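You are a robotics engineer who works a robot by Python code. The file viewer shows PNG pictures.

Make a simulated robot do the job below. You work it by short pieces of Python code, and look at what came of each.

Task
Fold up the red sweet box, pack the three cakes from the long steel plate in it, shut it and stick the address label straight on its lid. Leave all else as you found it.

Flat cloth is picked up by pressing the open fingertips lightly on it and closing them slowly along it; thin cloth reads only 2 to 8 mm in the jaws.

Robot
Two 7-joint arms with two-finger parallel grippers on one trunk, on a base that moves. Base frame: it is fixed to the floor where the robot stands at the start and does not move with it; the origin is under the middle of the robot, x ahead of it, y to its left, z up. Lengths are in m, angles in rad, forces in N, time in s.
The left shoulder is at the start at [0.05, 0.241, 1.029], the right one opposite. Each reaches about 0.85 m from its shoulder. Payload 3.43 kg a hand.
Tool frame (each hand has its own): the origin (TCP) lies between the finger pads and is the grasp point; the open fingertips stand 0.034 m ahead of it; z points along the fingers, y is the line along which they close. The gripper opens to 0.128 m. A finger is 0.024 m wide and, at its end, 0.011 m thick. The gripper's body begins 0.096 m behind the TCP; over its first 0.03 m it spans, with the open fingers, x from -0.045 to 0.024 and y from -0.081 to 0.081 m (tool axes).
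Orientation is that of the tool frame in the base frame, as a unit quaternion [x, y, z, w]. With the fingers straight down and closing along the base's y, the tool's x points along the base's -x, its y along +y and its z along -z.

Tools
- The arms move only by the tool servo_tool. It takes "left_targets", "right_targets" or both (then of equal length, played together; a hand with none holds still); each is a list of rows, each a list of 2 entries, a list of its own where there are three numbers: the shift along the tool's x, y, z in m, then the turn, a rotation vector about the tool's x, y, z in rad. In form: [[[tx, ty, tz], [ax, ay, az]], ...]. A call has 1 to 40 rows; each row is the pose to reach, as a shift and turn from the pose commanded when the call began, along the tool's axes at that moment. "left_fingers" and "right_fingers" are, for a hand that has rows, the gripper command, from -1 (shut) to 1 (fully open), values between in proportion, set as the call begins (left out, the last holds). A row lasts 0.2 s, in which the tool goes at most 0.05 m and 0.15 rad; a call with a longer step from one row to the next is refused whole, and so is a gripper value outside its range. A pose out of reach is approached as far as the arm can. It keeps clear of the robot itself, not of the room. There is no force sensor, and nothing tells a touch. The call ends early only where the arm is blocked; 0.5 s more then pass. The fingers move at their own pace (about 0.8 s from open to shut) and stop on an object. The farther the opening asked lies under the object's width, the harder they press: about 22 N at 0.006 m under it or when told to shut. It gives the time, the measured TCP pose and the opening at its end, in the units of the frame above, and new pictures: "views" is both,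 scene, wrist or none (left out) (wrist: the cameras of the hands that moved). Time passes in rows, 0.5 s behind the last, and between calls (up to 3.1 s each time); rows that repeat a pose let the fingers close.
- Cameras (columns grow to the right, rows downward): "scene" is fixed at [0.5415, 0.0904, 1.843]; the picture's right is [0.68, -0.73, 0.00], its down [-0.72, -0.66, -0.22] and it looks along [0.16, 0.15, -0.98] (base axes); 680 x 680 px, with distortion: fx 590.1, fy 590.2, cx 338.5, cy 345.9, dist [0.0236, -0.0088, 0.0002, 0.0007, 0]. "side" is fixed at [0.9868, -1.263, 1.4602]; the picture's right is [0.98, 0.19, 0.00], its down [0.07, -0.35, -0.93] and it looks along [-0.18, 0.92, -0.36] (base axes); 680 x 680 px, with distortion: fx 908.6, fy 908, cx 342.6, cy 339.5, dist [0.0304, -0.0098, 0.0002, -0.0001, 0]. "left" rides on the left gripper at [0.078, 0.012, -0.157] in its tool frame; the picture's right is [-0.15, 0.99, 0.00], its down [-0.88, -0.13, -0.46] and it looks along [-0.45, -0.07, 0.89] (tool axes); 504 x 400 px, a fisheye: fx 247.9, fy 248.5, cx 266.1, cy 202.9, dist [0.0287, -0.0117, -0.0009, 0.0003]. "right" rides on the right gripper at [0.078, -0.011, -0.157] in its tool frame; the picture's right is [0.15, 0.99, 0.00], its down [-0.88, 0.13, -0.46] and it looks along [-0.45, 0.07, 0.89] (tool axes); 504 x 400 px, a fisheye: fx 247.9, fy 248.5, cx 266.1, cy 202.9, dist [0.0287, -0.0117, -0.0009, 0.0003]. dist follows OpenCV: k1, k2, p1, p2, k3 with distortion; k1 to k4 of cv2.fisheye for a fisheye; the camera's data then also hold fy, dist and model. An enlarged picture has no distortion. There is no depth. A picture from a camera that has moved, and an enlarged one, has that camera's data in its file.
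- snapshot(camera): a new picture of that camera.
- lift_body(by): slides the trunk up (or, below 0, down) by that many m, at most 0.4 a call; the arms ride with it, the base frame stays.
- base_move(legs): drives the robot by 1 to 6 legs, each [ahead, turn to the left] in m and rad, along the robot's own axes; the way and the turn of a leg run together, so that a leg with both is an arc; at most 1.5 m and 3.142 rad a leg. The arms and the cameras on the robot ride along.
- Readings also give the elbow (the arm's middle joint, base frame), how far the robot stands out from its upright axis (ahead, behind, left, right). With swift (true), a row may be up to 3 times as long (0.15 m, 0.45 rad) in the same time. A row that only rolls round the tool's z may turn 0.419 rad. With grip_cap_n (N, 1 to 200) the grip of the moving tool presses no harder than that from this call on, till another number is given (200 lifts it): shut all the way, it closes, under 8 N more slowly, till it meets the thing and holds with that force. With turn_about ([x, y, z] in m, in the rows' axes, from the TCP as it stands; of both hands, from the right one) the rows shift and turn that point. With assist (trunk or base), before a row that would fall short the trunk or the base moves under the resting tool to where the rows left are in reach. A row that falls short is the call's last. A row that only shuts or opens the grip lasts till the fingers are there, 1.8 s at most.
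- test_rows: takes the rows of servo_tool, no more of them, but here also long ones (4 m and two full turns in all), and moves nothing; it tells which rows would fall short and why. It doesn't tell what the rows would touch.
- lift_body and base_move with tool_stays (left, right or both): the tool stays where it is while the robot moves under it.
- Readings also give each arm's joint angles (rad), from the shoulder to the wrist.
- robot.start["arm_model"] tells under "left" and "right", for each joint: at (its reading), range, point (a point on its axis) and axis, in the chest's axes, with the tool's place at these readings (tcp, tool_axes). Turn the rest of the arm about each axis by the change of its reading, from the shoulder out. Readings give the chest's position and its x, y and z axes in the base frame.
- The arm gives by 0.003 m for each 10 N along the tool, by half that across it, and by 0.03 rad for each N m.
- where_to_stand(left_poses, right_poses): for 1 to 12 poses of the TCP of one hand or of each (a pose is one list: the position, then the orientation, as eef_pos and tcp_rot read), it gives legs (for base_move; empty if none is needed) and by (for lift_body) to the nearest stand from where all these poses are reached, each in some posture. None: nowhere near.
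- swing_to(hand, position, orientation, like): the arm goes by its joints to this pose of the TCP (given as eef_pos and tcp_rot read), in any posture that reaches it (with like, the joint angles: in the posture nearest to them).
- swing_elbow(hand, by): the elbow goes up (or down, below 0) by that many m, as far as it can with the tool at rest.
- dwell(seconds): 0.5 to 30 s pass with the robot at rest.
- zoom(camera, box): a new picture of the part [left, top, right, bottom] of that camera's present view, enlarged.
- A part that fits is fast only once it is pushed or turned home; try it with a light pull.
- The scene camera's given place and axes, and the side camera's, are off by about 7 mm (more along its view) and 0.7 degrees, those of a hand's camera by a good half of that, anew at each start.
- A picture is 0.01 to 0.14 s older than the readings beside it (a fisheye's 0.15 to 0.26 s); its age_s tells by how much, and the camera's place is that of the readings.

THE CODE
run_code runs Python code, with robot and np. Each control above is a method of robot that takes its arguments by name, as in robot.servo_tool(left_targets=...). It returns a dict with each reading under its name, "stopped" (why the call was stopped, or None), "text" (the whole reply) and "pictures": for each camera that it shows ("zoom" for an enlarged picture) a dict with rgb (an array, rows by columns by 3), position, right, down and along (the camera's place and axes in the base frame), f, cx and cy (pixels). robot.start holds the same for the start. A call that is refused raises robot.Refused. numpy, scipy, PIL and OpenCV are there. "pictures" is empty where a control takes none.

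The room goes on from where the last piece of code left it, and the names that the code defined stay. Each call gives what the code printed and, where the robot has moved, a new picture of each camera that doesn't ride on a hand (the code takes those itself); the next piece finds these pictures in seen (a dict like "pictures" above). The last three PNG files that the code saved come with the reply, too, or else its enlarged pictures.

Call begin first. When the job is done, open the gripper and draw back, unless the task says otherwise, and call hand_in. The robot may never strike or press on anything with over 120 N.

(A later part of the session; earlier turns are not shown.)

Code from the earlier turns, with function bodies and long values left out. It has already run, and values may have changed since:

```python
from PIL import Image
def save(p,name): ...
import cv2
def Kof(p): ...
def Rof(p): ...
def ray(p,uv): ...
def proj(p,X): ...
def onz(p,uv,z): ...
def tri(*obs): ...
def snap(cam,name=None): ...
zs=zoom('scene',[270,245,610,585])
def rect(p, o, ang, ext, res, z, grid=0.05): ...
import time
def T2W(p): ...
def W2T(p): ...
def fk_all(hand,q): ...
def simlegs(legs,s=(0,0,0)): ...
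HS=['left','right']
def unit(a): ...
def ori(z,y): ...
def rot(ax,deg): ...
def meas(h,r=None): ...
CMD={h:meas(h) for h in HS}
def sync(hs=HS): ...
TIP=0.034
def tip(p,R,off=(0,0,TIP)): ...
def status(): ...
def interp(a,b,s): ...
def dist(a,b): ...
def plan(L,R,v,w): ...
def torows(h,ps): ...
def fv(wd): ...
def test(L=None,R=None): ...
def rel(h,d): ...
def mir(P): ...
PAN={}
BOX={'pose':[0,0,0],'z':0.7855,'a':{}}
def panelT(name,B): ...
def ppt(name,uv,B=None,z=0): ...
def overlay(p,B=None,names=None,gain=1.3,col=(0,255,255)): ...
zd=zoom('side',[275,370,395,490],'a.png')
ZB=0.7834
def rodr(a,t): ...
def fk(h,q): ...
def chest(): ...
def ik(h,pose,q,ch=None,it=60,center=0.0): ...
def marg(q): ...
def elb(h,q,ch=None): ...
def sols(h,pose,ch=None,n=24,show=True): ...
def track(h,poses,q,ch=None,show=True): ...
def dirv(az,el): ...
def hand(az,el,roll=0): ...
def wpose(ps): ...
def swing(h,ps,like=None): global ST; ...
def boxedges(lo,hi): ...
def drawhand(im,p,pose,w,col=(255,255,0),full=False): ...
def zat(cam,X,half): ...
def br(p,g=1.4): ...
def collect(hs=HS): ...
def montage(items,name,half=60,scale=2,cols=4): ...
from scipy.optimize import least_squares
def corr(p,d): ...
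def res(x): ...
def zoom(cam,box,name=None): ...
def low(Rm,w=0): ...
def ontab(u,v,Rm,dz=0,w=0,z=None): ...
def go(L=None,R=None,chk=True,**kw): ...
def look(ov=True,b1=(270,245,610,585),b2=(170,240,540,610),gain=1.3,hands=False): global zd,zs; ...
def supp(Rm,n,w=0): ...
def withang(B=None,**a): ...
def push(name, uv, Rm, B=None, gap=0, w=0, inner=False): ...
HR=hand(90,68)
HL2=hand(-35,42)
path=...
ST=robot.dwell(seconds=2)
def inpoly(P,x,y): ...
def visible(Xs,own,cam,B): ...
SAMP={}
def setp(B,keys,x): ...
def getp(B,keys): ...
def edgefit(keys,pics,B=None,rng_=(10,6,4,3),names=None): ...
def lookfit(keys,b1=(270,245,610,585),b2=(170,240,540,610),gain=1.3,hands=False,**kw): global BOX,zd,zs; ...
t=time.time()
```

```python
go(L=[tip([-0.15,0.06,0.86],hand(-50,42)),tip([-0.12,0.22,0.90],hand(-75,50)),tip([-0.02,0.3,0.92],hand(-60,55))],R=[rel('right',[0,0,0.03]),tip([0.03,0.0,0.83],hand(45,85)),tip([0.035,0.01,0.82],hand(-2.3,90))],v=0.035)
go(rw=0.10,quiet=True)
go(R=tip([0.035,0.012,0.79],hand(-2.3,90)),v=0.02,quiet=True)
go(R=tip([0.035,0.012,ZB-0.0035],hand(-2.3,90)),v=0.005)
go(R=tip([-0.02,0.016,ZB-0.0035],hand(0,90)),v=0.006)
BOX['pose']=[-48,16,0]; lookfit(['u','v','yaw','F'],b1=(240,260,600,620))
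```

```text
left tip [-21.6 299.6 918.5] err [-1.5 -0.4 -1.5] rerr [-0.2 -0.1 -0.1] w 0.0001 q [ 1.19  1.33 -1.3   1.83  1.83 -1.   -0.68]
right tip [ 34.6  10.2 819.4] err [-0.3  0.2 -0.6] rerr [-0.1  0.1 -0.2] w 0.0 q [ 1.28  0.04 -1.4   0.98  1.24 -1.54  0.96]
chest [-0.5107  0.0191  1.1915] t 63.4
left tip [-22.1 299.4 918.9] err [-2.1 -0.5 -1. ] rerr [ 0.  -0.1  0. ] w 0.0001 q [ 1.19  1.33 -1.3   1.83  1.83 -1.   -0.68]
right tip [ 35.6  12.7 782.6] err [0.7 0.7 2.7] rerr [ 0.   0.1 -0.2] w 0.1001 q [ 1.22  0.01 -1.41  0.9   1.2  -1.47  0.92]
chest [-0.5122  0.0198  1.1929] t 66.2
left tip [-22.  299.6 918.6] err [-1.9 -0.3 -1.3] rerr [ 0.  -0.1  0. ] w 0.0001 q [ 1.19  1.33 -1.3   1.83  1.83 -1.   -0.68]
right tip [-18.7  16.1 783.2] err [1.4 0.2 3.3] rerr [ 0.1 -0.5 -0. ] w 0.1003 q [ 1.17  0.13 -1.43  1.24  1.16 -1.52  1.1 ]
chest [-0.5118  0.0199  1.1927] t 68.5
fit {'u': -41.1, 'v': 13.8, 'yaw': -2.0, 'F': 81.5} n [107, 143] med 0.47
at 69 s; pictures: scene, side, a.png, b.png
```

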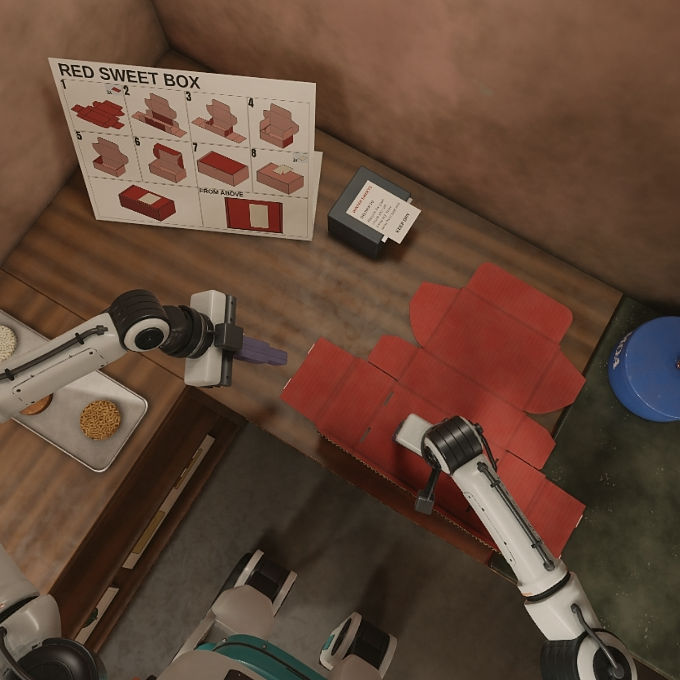

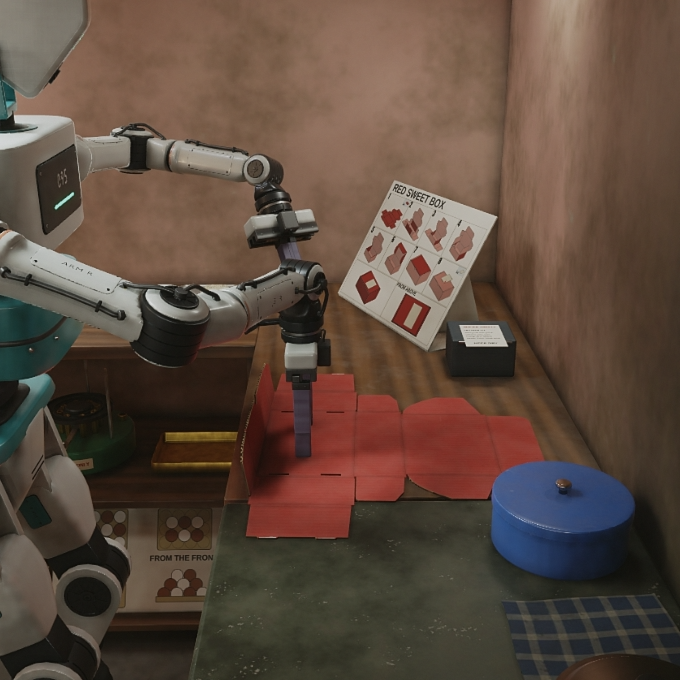

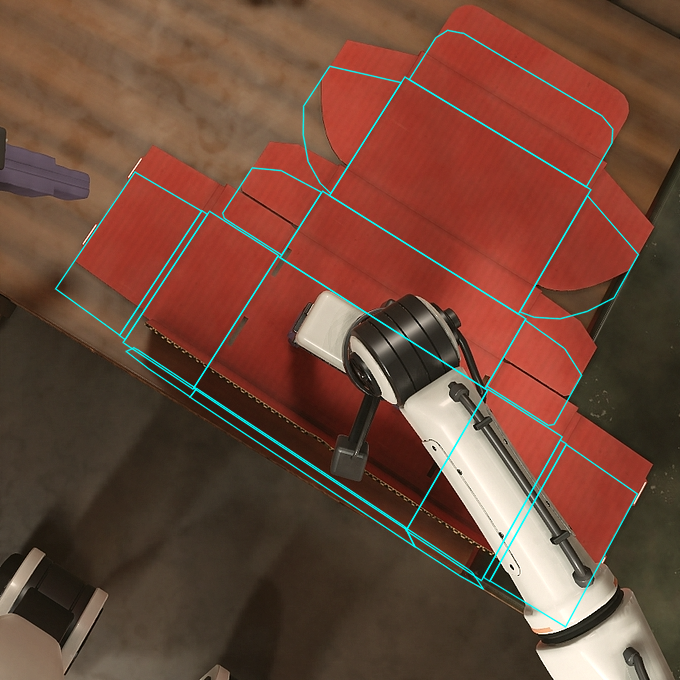

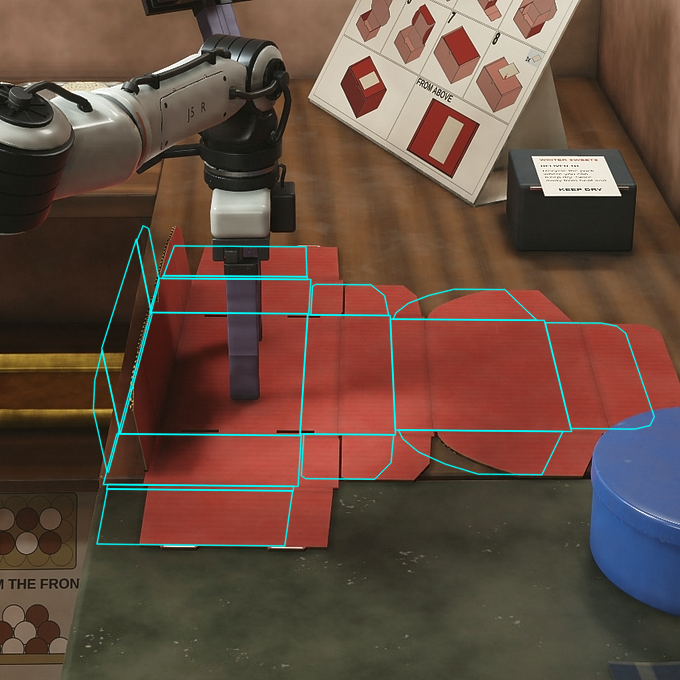

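```python
from scipy.optimize import minimize
def redmask(p):
    V=cv2.GaussianBlur(p['rgb'].astype(np.float32),(0,0),1.0); return (V[...,0]>1.95*V[...,1])&(V[...,0]>25)&(V[...,1]<1.45*V[...,2]+4)
def sil(p,B,s=2):
    m=np.zeros((p['rgb'].shape[0]//s,p['rgb'].shape[1]//s),np.uint8)
    Xs=[ppt(n,PAN[n][3],B,z=-1.4) for n in PAN]; U=proj(p,T2W(np.concatenate(Xs))); i=0
    for X in Xs:
        cv2.fillPoly(m,[np.round(U[i:i+len(X)]/s*16).astype(np.int32)],255,cv2.LINE_AA,4); i+=len(X)
    return m/255.
def coarse(keys,pics,B=None,step=8):
    B=B or BOX; M=[cv2.resize(redmask(p).astype(np.float32),(p['rgb'].shape[1]//2,p['rgb'].shape[0]//2),interpolation=cv2.INTER_AREA) for p in pics]
    x0=getp(B,keys)
    def cost(x):
        C=setp(B,keys,x); c=0
        for p,m in zip(pics,M):
            s=sil(p,C); c+=(m*(1-s)).sum()+0.4*((1-m)*s).sum()
        return c+0.02*((x-x0)**2).sum()
    x=x0.copy(); best=cost(x); sc_=np.array([0.25 if k=='yaw' else 1 for k in keys])
    while step>0.9:
        imp=False
        for i in range(len(x)):
            for sg in (1,-1):
                y=x.copy();y[i]+=sg*step*sc_[i];c=cost(y)
                while c<best: x,best,imp=y,c,True; y=x.copy();y[i]+=sg*step*sc_[i];c=cost(y)
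        if not imp: step/=2
    print('coarse',dict(zip(keys,np.round(x,1).tolist())),round(best)); return setp(B,keys,x)
B1=(240,260,600,620);B2=(150,240,520,610)
def lookfit(keys,b1=None,b2=None,gain=1.3,hands=False,co=True,**kw):
    global zs,zd,BOX
    zs=zoom('scene',b1 or B1); zd=zoom('side',b2 or B2)
    if keys:
        if co: BOX=coarse(keys,[zs,zd])
        BOX=edgefit(keys,[zs,zd],rng_=(7,4,3),**kw)
    for p,n in ((zs,'a.png'),(zd,'b.png')):
        im=overlay(p,gain=gain)
        if hands:
            for h in HS: drawhand(im,p,meas(h),ST[h+'_grip_width'])
        Image.fromarray(im).save(n)
go(R=tip([-0.02,0.016,ZB+0.004],hand(0,90)),v=0.006,quiet=True)
lookfit(['u','v','yaw','F'])
```

```text
coarse {'u': -10.1, 'v': 13.8, 'yaw': -2.0, 'F': 82.5} 7192
fit {'u': -10.3, 'v': 13.1, 'yaw': -2.1, 'F': 81.3} n [419, 332] med 0.47
at 69 s; pictures: scene, side, a.png, b.png
```

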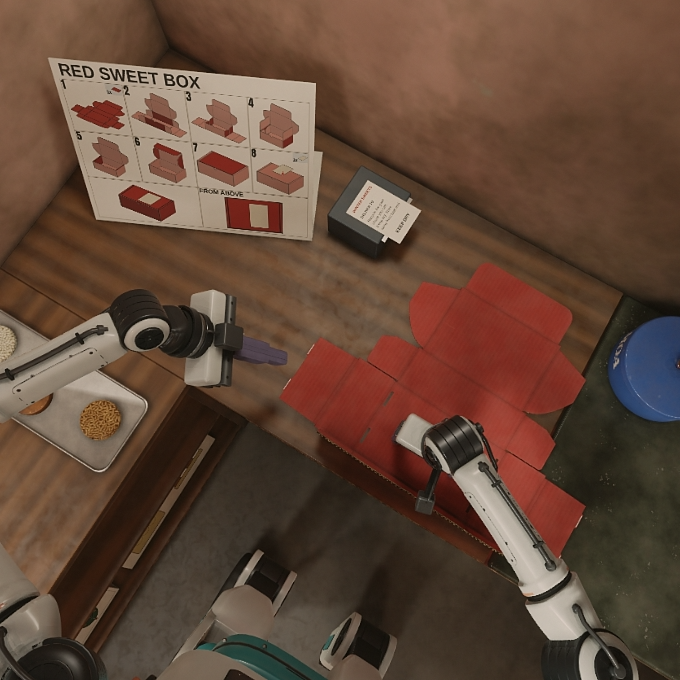

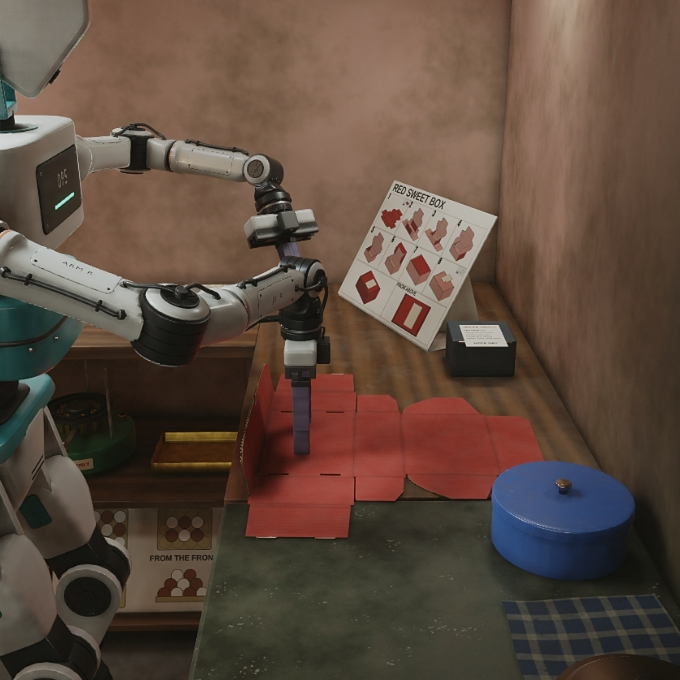

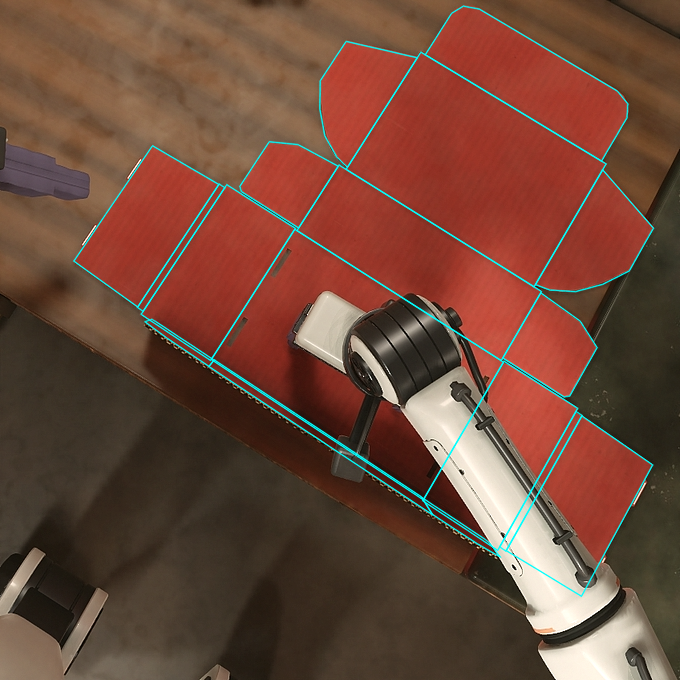

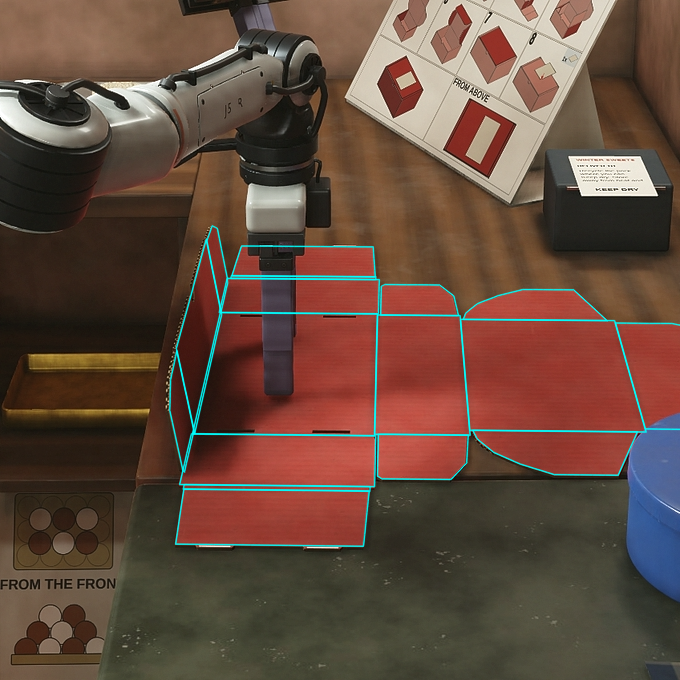

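```python
go(R=tip([-0.06,0.016,ZB+0.003],hand(0,90)),v=0.015,quiet=True)
go(R=tip([-0.1675,0.016,ZB+0.003],hand(0,90)),v=0.008)
BOX['pose']=[-105,13,0]
B1=(210,290,570,650);B2=(110,240,480,610)
lookfit(['u','v','yaw','F'])
HL=hand(-70,31)
test(L=[tip([0.08,0.24,0.85],HL),ontab(0.115,0.225,HL,0.002),ontab(0.14,0.11,HL,0.002)])
```

```text
left tip [-21.7 299.6 918.5] err [-1.6 -0.3 -1.4] rerr [ 0.  -0.1  0. ] w 0.0001 q [ 1.2   1.33 -1.29  1.83  1.83 -1.   -0.68]
right tip [-167.3   16.   786.4] err [0.3 0.1 0. ] rerr [-0.1 -0.1 -0. ] w 0.1003 q [ 1.09  0.27 -1.51  1.85  1.1  -1.63  1.56]
chest [-0.5105  0.0197  1.1889] t 73.6
coarse {'u': -104.0, 'v': 13.0, 'yaw': 0.0, 'F': 81.3} 4875
fit {'u': -104.3, 'v': 11.9, 'yaw': 0.0, 'F': 79.4} n [323, 318] med 0.49
every row is in reach
at 74 s; pictures: scene, side, a.png, b.png
```

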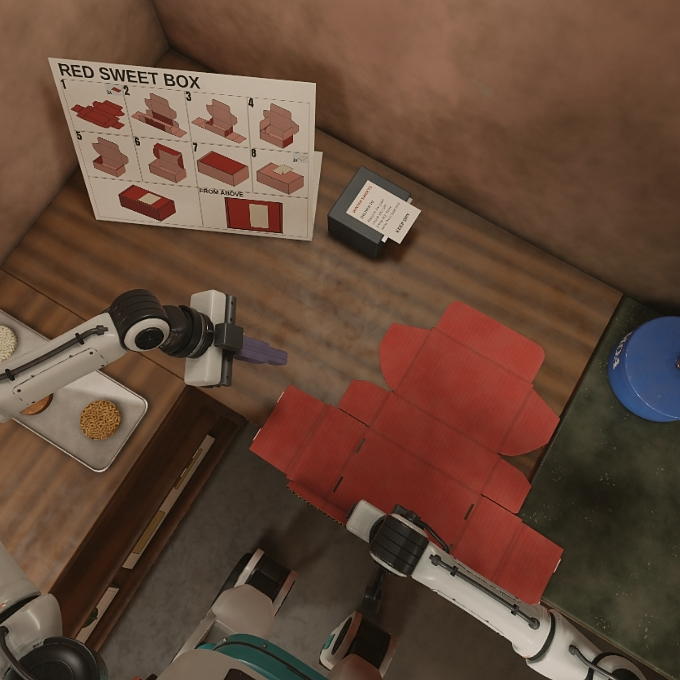

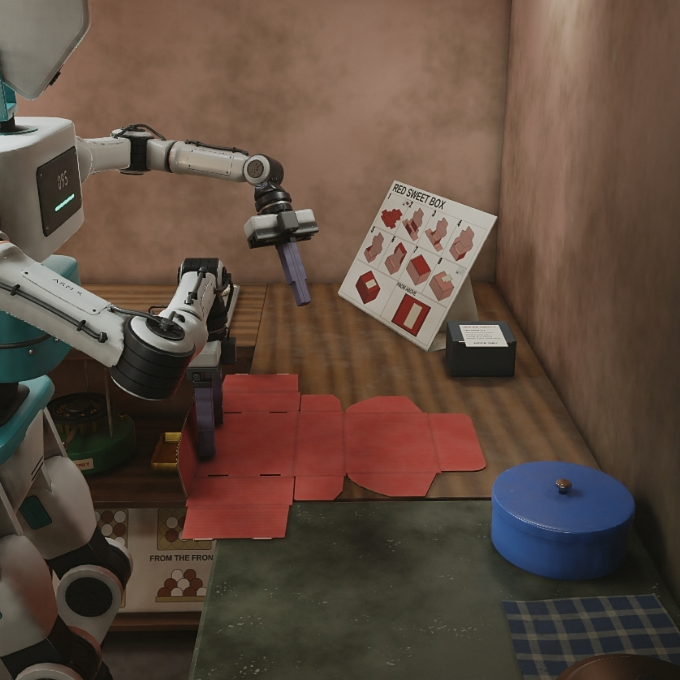

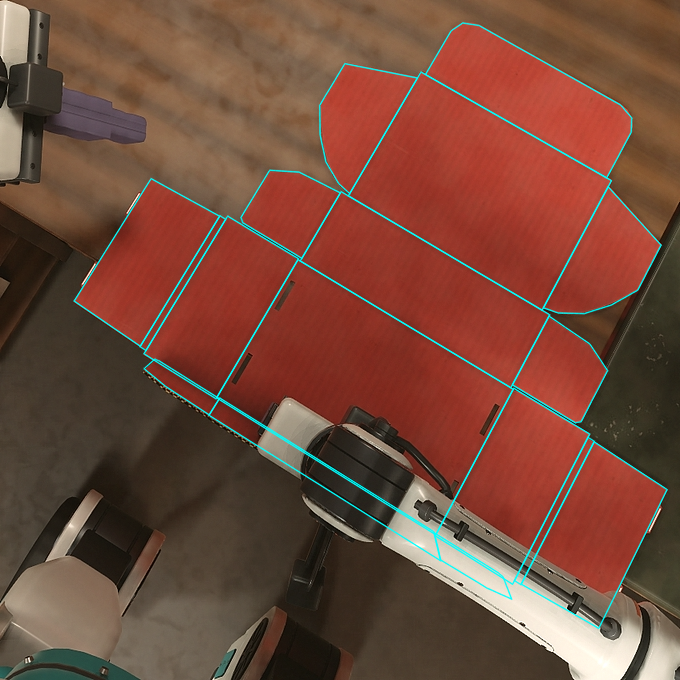

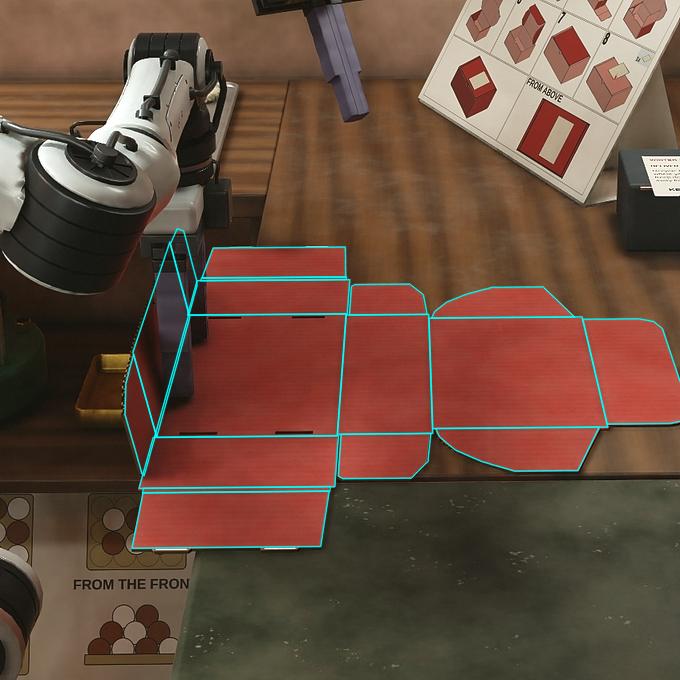

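```python
go(L=[tip([0.08,0.24,0.85],HL),ontab(0.115,0.225,HL,0.004)],v=0.025,quiet=True)
go(R=tip([-0.166,0.016,ZB-0.006],hand(0,90)),v=0.002)
look(ov=True,b1=B1,b2=B2)
```

```text
left tip [114.3 224.5 796.4] err [-0.6 -0.4 -0.4] rerr [ 0.  -0.1  0. ] w 0.0001 q [ 0.96  0.64 -1.17  0.71  2.38 -1.07 -1.71]
right tip [-166.8   17.2  779.3] err [-0.8  1.3  1.9] rerr [-0.1  0.  -0. ] w 0.1002 q [ 1.08  0.26 -1.52  1.83  1.09 -1.61  1.55]
chest [-0.5107  0.0197  1.1898] t 77.1
at 77 s; pictures: scene, side, a.png, b.png
```

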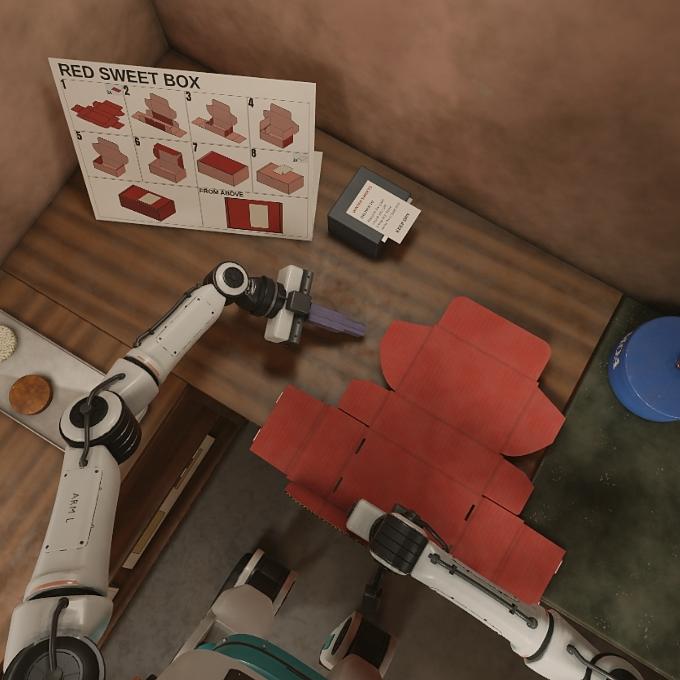

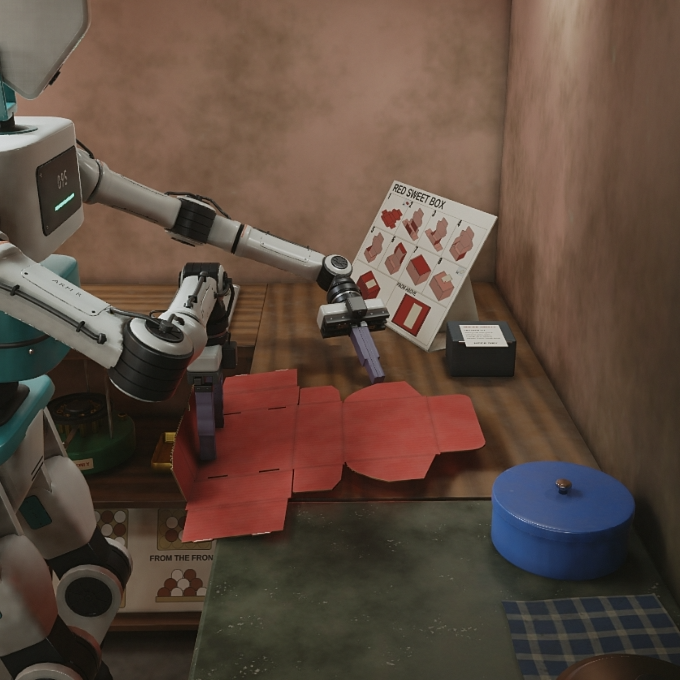

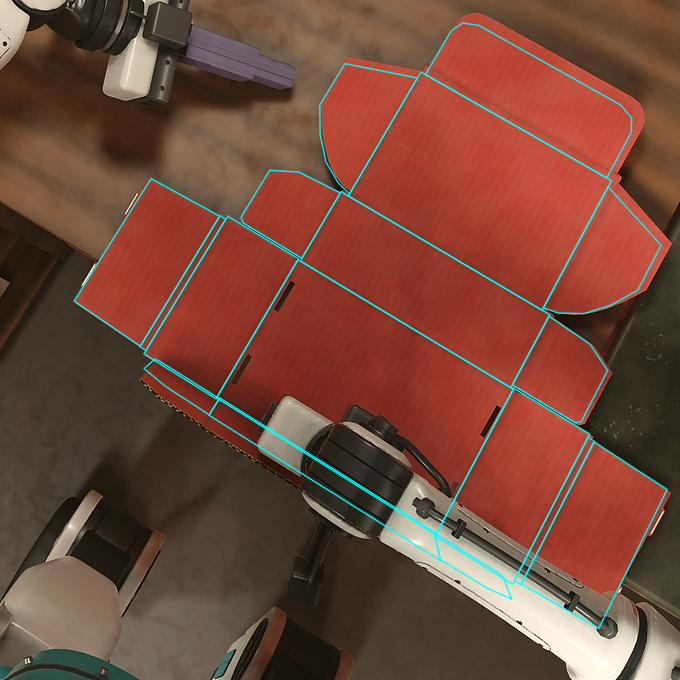

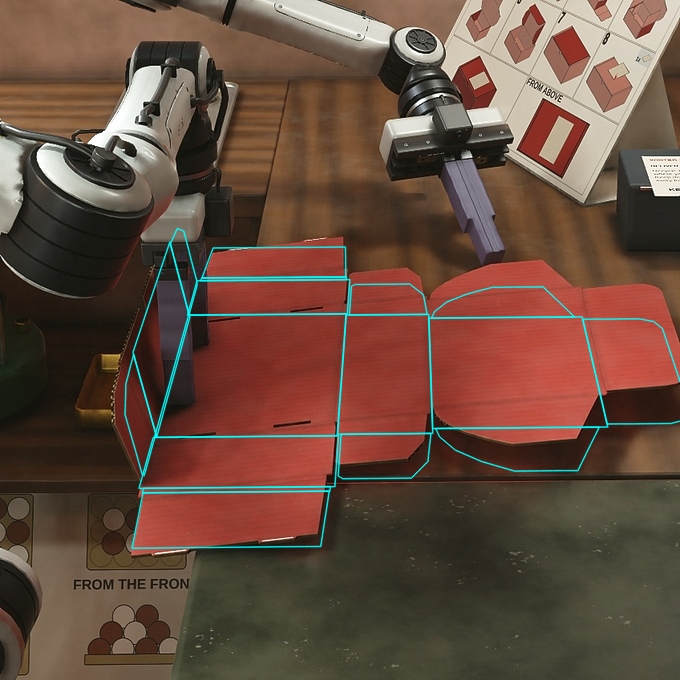

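```python
go(R=tip([-0.165,0.016,ZB-0.0105],hand(0,90)),v=0.002)
zd=zoom('side',B2); Image.fromarray(overlay(zd)).save('a.png')
print(W2T(onz(zd,(540,287),ZB)))
go(L=ontab(0.135,0.15,HL,0.004),v=0.01)
zd=zoom('side',B2); Image.fromarray(overlay(zd)).save('b.png')
snap('left','c.png');
```

```text
left tip [114.4 224.3 796.5] err [-0.5 -0.6 -0.3] rerr [ 0.  -0.1  0. ] w 0.0001 q [ 0.96  0.64 -1.17  0.71  2.38 -1.07 -1.71]
right tip [-165.5   16.1  774.8] err [-0.4  0.1  1.9] rerr [0.  0.1 0.1] w 0.1003 q [ 1.07  0.26 -1.53  1.82  1.08 -1.6   1.54]
chest [-0.5107  0.0196  1.1898] t 78.1
[0.1567 0.1837 0.7834]
left tip [132.3 149.4 796. ] err [-2.6 -0.5 -0.8] rerr [ 0.  -0.1  0. ] w 0.0001 q [ 0.99  0.52 -1.22  0.74  2.34 -0.94 -1.62]
right tip [-165.5   16.1  774.9] err [-0.4  0.1  2. ] rerr [0.  0.1 0.1] w 0.1003 q [ 1.07  0.26 -1.52  1.82  1.09 -1.6   1.54]
chest [-0.5099  0.0197  1.188 ] t 80.3
at 80 s; pictures: scene, side, a.png, b.png, c.png
```

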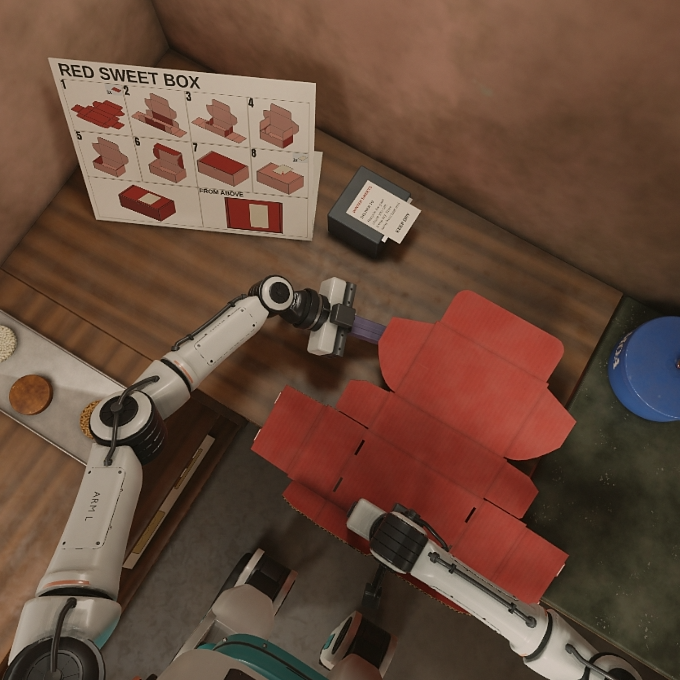

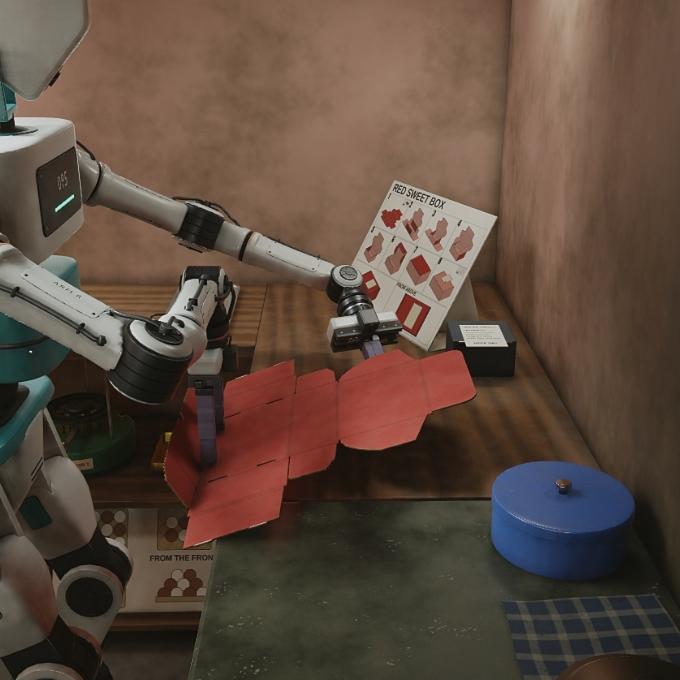

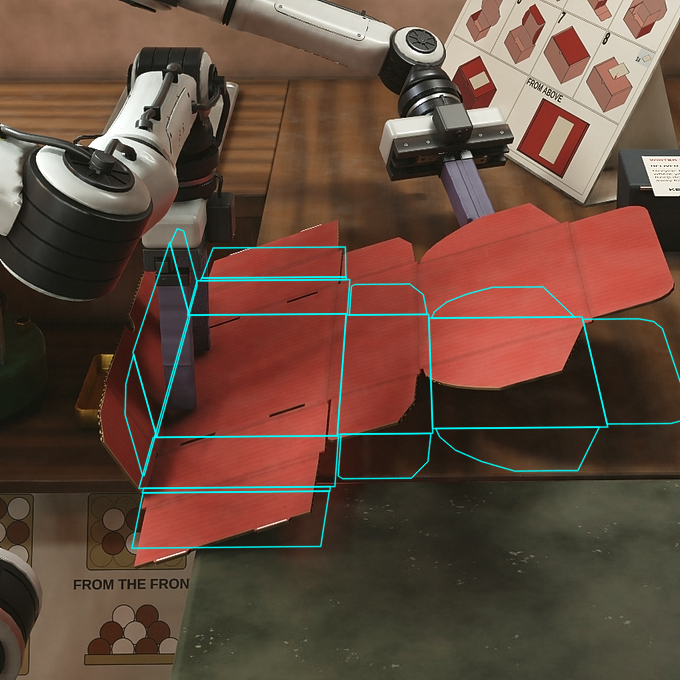

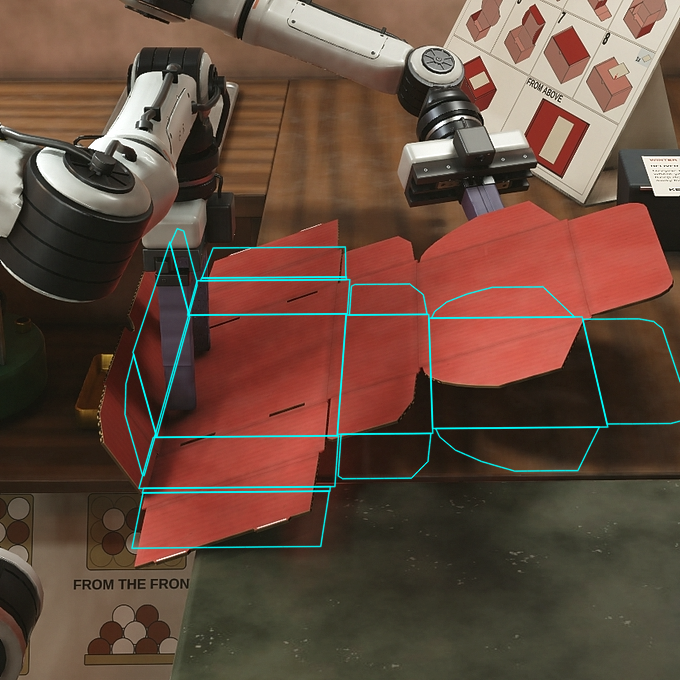

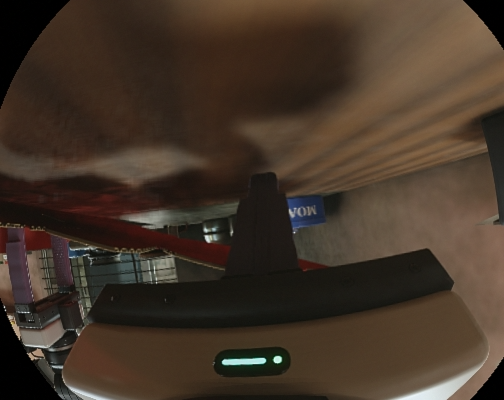

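```python
go(R=tip([-0.163,0.016,ZB+0.01],hand(0,90)),v=0.003,quiet=True)
HH=hand(0,46)
go(R=[tip([-0.13,0.016,ZB+0.05],hand(0,85)),tip([-0.09,0.016,ZB+0.06],hand(0,65)),tip([-0.06,0.016,ZB+0.05],HH)],v=0.02)
look(ov=True,b1=B1,b2=B2,hands=True)
```

```text
left tip [132.4 149.3 796.1] err [-2.5 -0.7 -0.7] rerr [ 0.  -0.1  0. ] w 0.0001 q [ 0.99  0.52 -1.22  0.74  2.34 -0.94 -1.62]
right tip [-59.   15.7 833.6] err [ 1.  -0.2  0.3] rerr [-0.1 -0.  -0.1] w 0.1003 q [ 1.19  0.23 -1.81  2.02  0.36 -1.7   1.86]
chest [-0.5096  0.0197  1.188 ] t 84.2
at 84 s; pictures: scene, side, a.png, b.png
```

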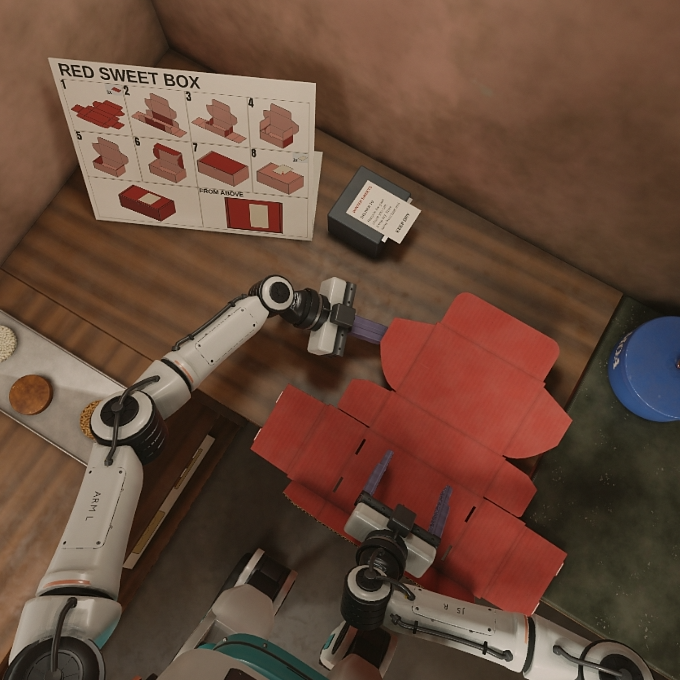

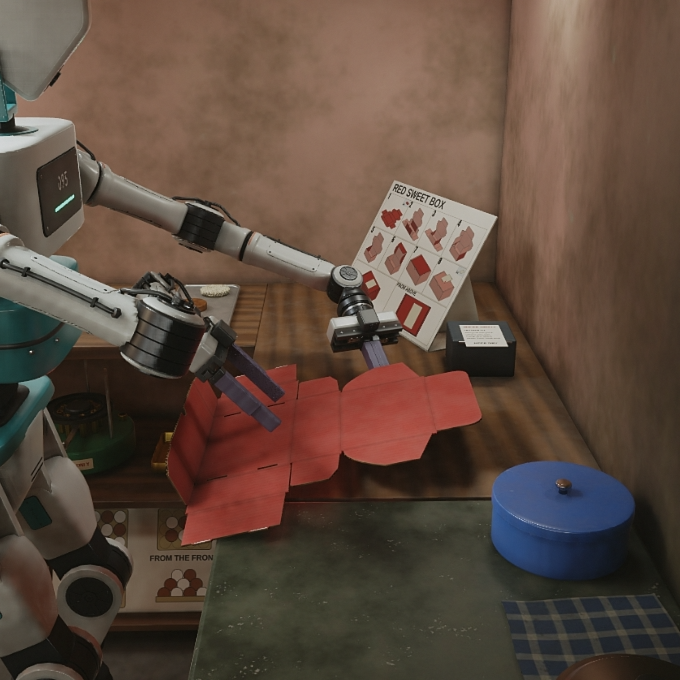

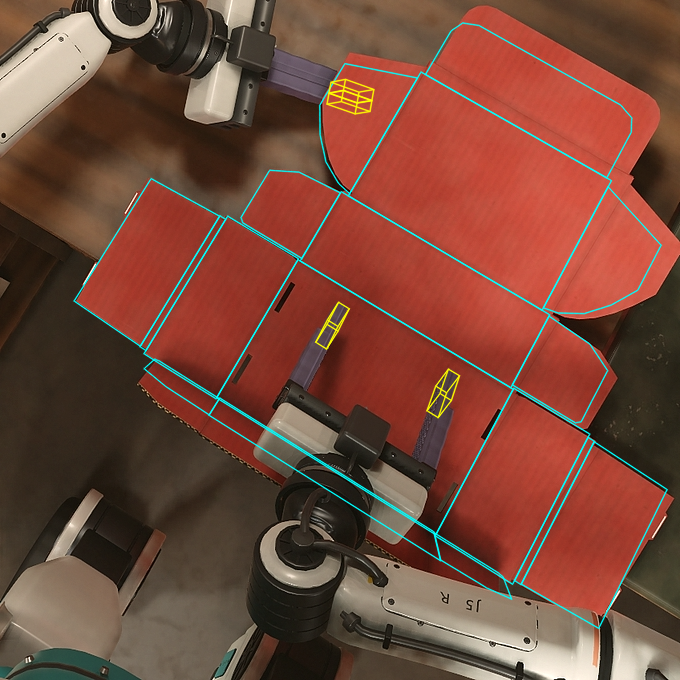

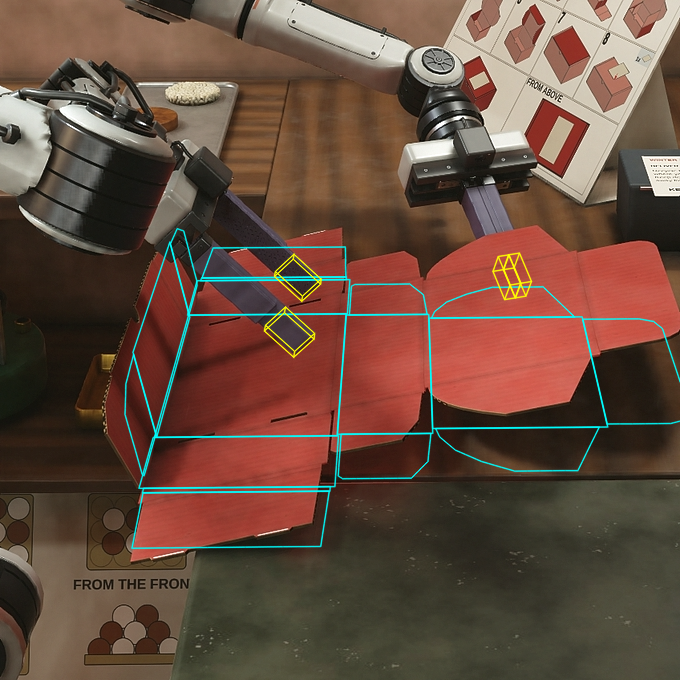

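```python
go(R=[ontab(-0.062,0.025,HH,0.02,w=0.1),ontab(-0.062,0.025,HH,-0.007,w=0.1)],v=0.004)
HB=hand(-76,21)
go(L=[tip([0.125,0.14,0.815],hand(-72,27)),tip([0.11,0.125,0.835],HB)],v=0.005)
BOX['a'].update(B=22,lid=10,DL=15)
lookfit(['u','v','yaw','F','B','lid','DL'],hands=True)
```

```text
left tip [132.  149.4 796.3] err [-3.  -0.5 -0.5] rerr [ 0.  -0.2  0.2] w 0.0001 q [ 0.99  0.52 -1.22  0.74  2.34 -0.94 -1.62]
right tip [-60.8  25.6 792.4] err [1.3 0.6 8.4] rerr [-0.1 -0.7 -0.4] w 0.1003 q [ 1.12  0.19 -1.88  1.91  0.27 -1.63  1.9 ]
chest [-0.5112  0.0195  1.1893] t 87.3
left tip [109.5 129.2 834.6] err [-0.5  4.3 -0.3] rerr [ 0.3 -0.2  0.2] w 0.0001 q [ 0.94  0.53 -1.11  0.77  2.42 -1.07 -1.74]
right tip [-62.4  24.6 791.5] err [-0.3 -0.3  7.6] rerr [-0.1 -0.6 -0.9] w 0.1002 q [ 1.12  0.18 -1.87  1.91  0.27 -1.64  1.91]
chest [-0.511   0.02    1.1891] t 89.8
coarse {'u': -106.3, 'v': 11.9, 'yaw': -1.0, 'F': 81.4, 'B': 22.0, 'lid': 4.0, 'DL': 31.0} 5025
fit {'u': -106.2, 'v': 10.9, 'yaw': -1.0, 'F': 79.4, 'B': 19.9, 'lid': 6.9, 'DL': 32.7} n [361, 368] med 0.48
at 90 s; pictures: scene, side, a.png, b.png
```

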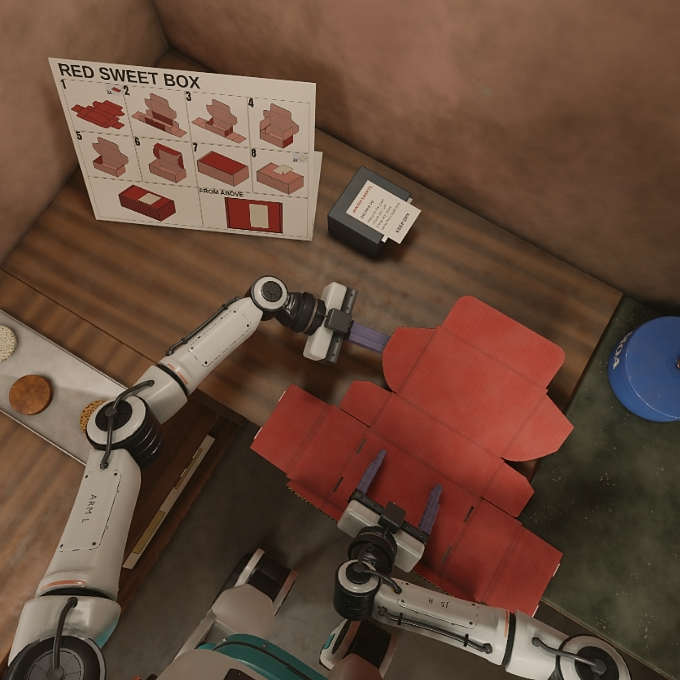

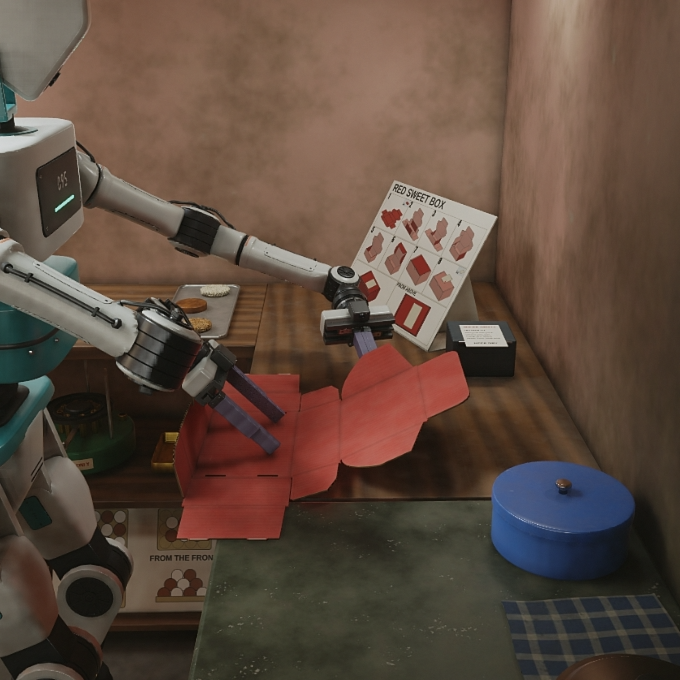

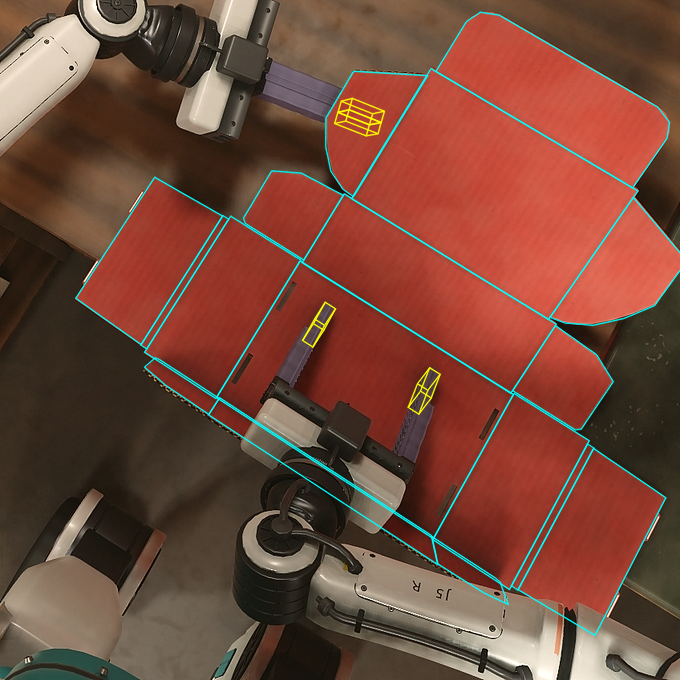

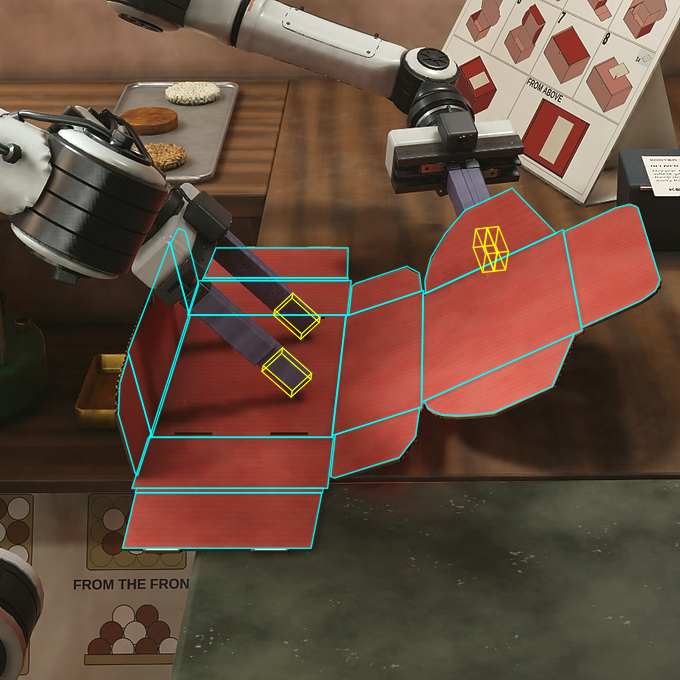

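```python
def inpanel(name,X,B=None):
    Rp,t=panelT(name,B or BOX); return Rp.T@(X-t)*1000
def tipof(h,cmd=False):
    p,Rm=CMD[h] if cmd else meas(h); return p+Rm[:,2]*TIP
print(inpanel('lid',tipof('left')))
path=[]
for b,l,az,el,uv in [(28,10,-77,16,(224,116)),(36,13,-78,11,(223,112)),(45,15,-79,8,(220,107)),(55,15,-80,8,(215,102)),(65,14,-80,10,(208,98))]:
    path.append(push('lid',uv,hand(az,el),withang(B=b,lid=l)))
    print(path[-1][0]+path[-1][1]@[0,0,TIP], path[-1][0]+path[-1][1]@[0.097,0,-0.17])
go(L=path,v=0.008)
BOX['a'].update(B=65,lid=14,DL=15)
B2=(110,200,480,570)
lookfit(['u','v','yaw','F','B','lid','DL'],hands=True)
```

```text
[223.029  122.0058  -8.0417]
Traceback (most recent call last):
  File "code36", line 9, in <module>
    path.append(push('lid',uv,hand(az,el),withang(B=b,lid=l)))
                                          ~~~~~~~^^^^^^^^^^^
  File "code24", line 6, in withang
    B=B or BOX; C=dict(B); C['a']=dict(B['a']); C['a'].update(a); return C
                  ~~~~^^^
TypeError: 'int' object is not iterable
at 90 s; pictures: none, as the robot has not moved
```

```python
def withang(_B=None,**a):
    _B=_B or BOX; C=dict(_B); C['a']=dict(_B['a']); C['a'].update(a); return C
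path=[]
for b,l,az,el,uv in [(24,8,-77,17,(224,121)),(32,12,-78,12,(224,119)),(43,15,-79,8,(222,112)),(55,15,-80,8,(217,105)),(65,14,-80,10,(208,98))]:
    path.append(push('lid',uv,hand(az,el),withang(B=b,lid=l)))
    print(path[-1][0]+path[-1][1]@[0,0,TIP], path[-1][0]+path[-1][1]@[0.097,0,-0.17])
assert min((p[0]+p[1]@[0.097,0,-0.17])[2] for p in path)>0.79
go(L=path,v=0.008)
BOX['a'].update(B=65,lid=14,DL=15)
B2=(110,200,480,570)
lookfit(['u','v','yaw','F','B','lid','DL'],hands=True)
```

```text
[0.1099 0.1283 0.8394] [0.0596 0.346  0.8063]
[0.0981 0.1265 0.8626] [0.0524 0.3414 0.8101]
[0.0761 0.1198 0.8869] [0.0349 0.3314 0.8192]
[0.049  0.1133 0.9024] [0.0115 0.3255 0.8348]
[0.0247 0.1067 0.9054] [-0.0131  0.3211  0.8453]
left tip [ 22.7 106.2 905.2] err [-2.  -0.5 -0.2] rerr [-0.  -0.3  0. ] w 0.0001 q [ 0.68  0.75 -0.88  1.3   2.45 -1.   -1.66]
right tip [-58.9  24.9 791.2] err [ 3.2 -0.   7.2] rerr [-0.1 -0.7 -0.9] w 0.1002 q [ 1.12  0.18 -1.88  1.9   0.27 -1.64  1.91]
chest [-0.5114  0.0197  1.1897] t 93.3
coarse {'u': -111.2, 'v': 11.9, 'yaw': -1.5, 'F': 85.4, 'B': 65.0, 'lid': 14.0, 'DL': 26.0} 5564
fit {'u': -105.9, 'v': 10.5, 'yaw': -1.6, 'F': 79.8, 'B': 69.9, 'lid': 8.7, 'DL': 24.0} n [406, 548] med 0.42
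at 93 s; pictures: scene, side, a.png, b.png
```

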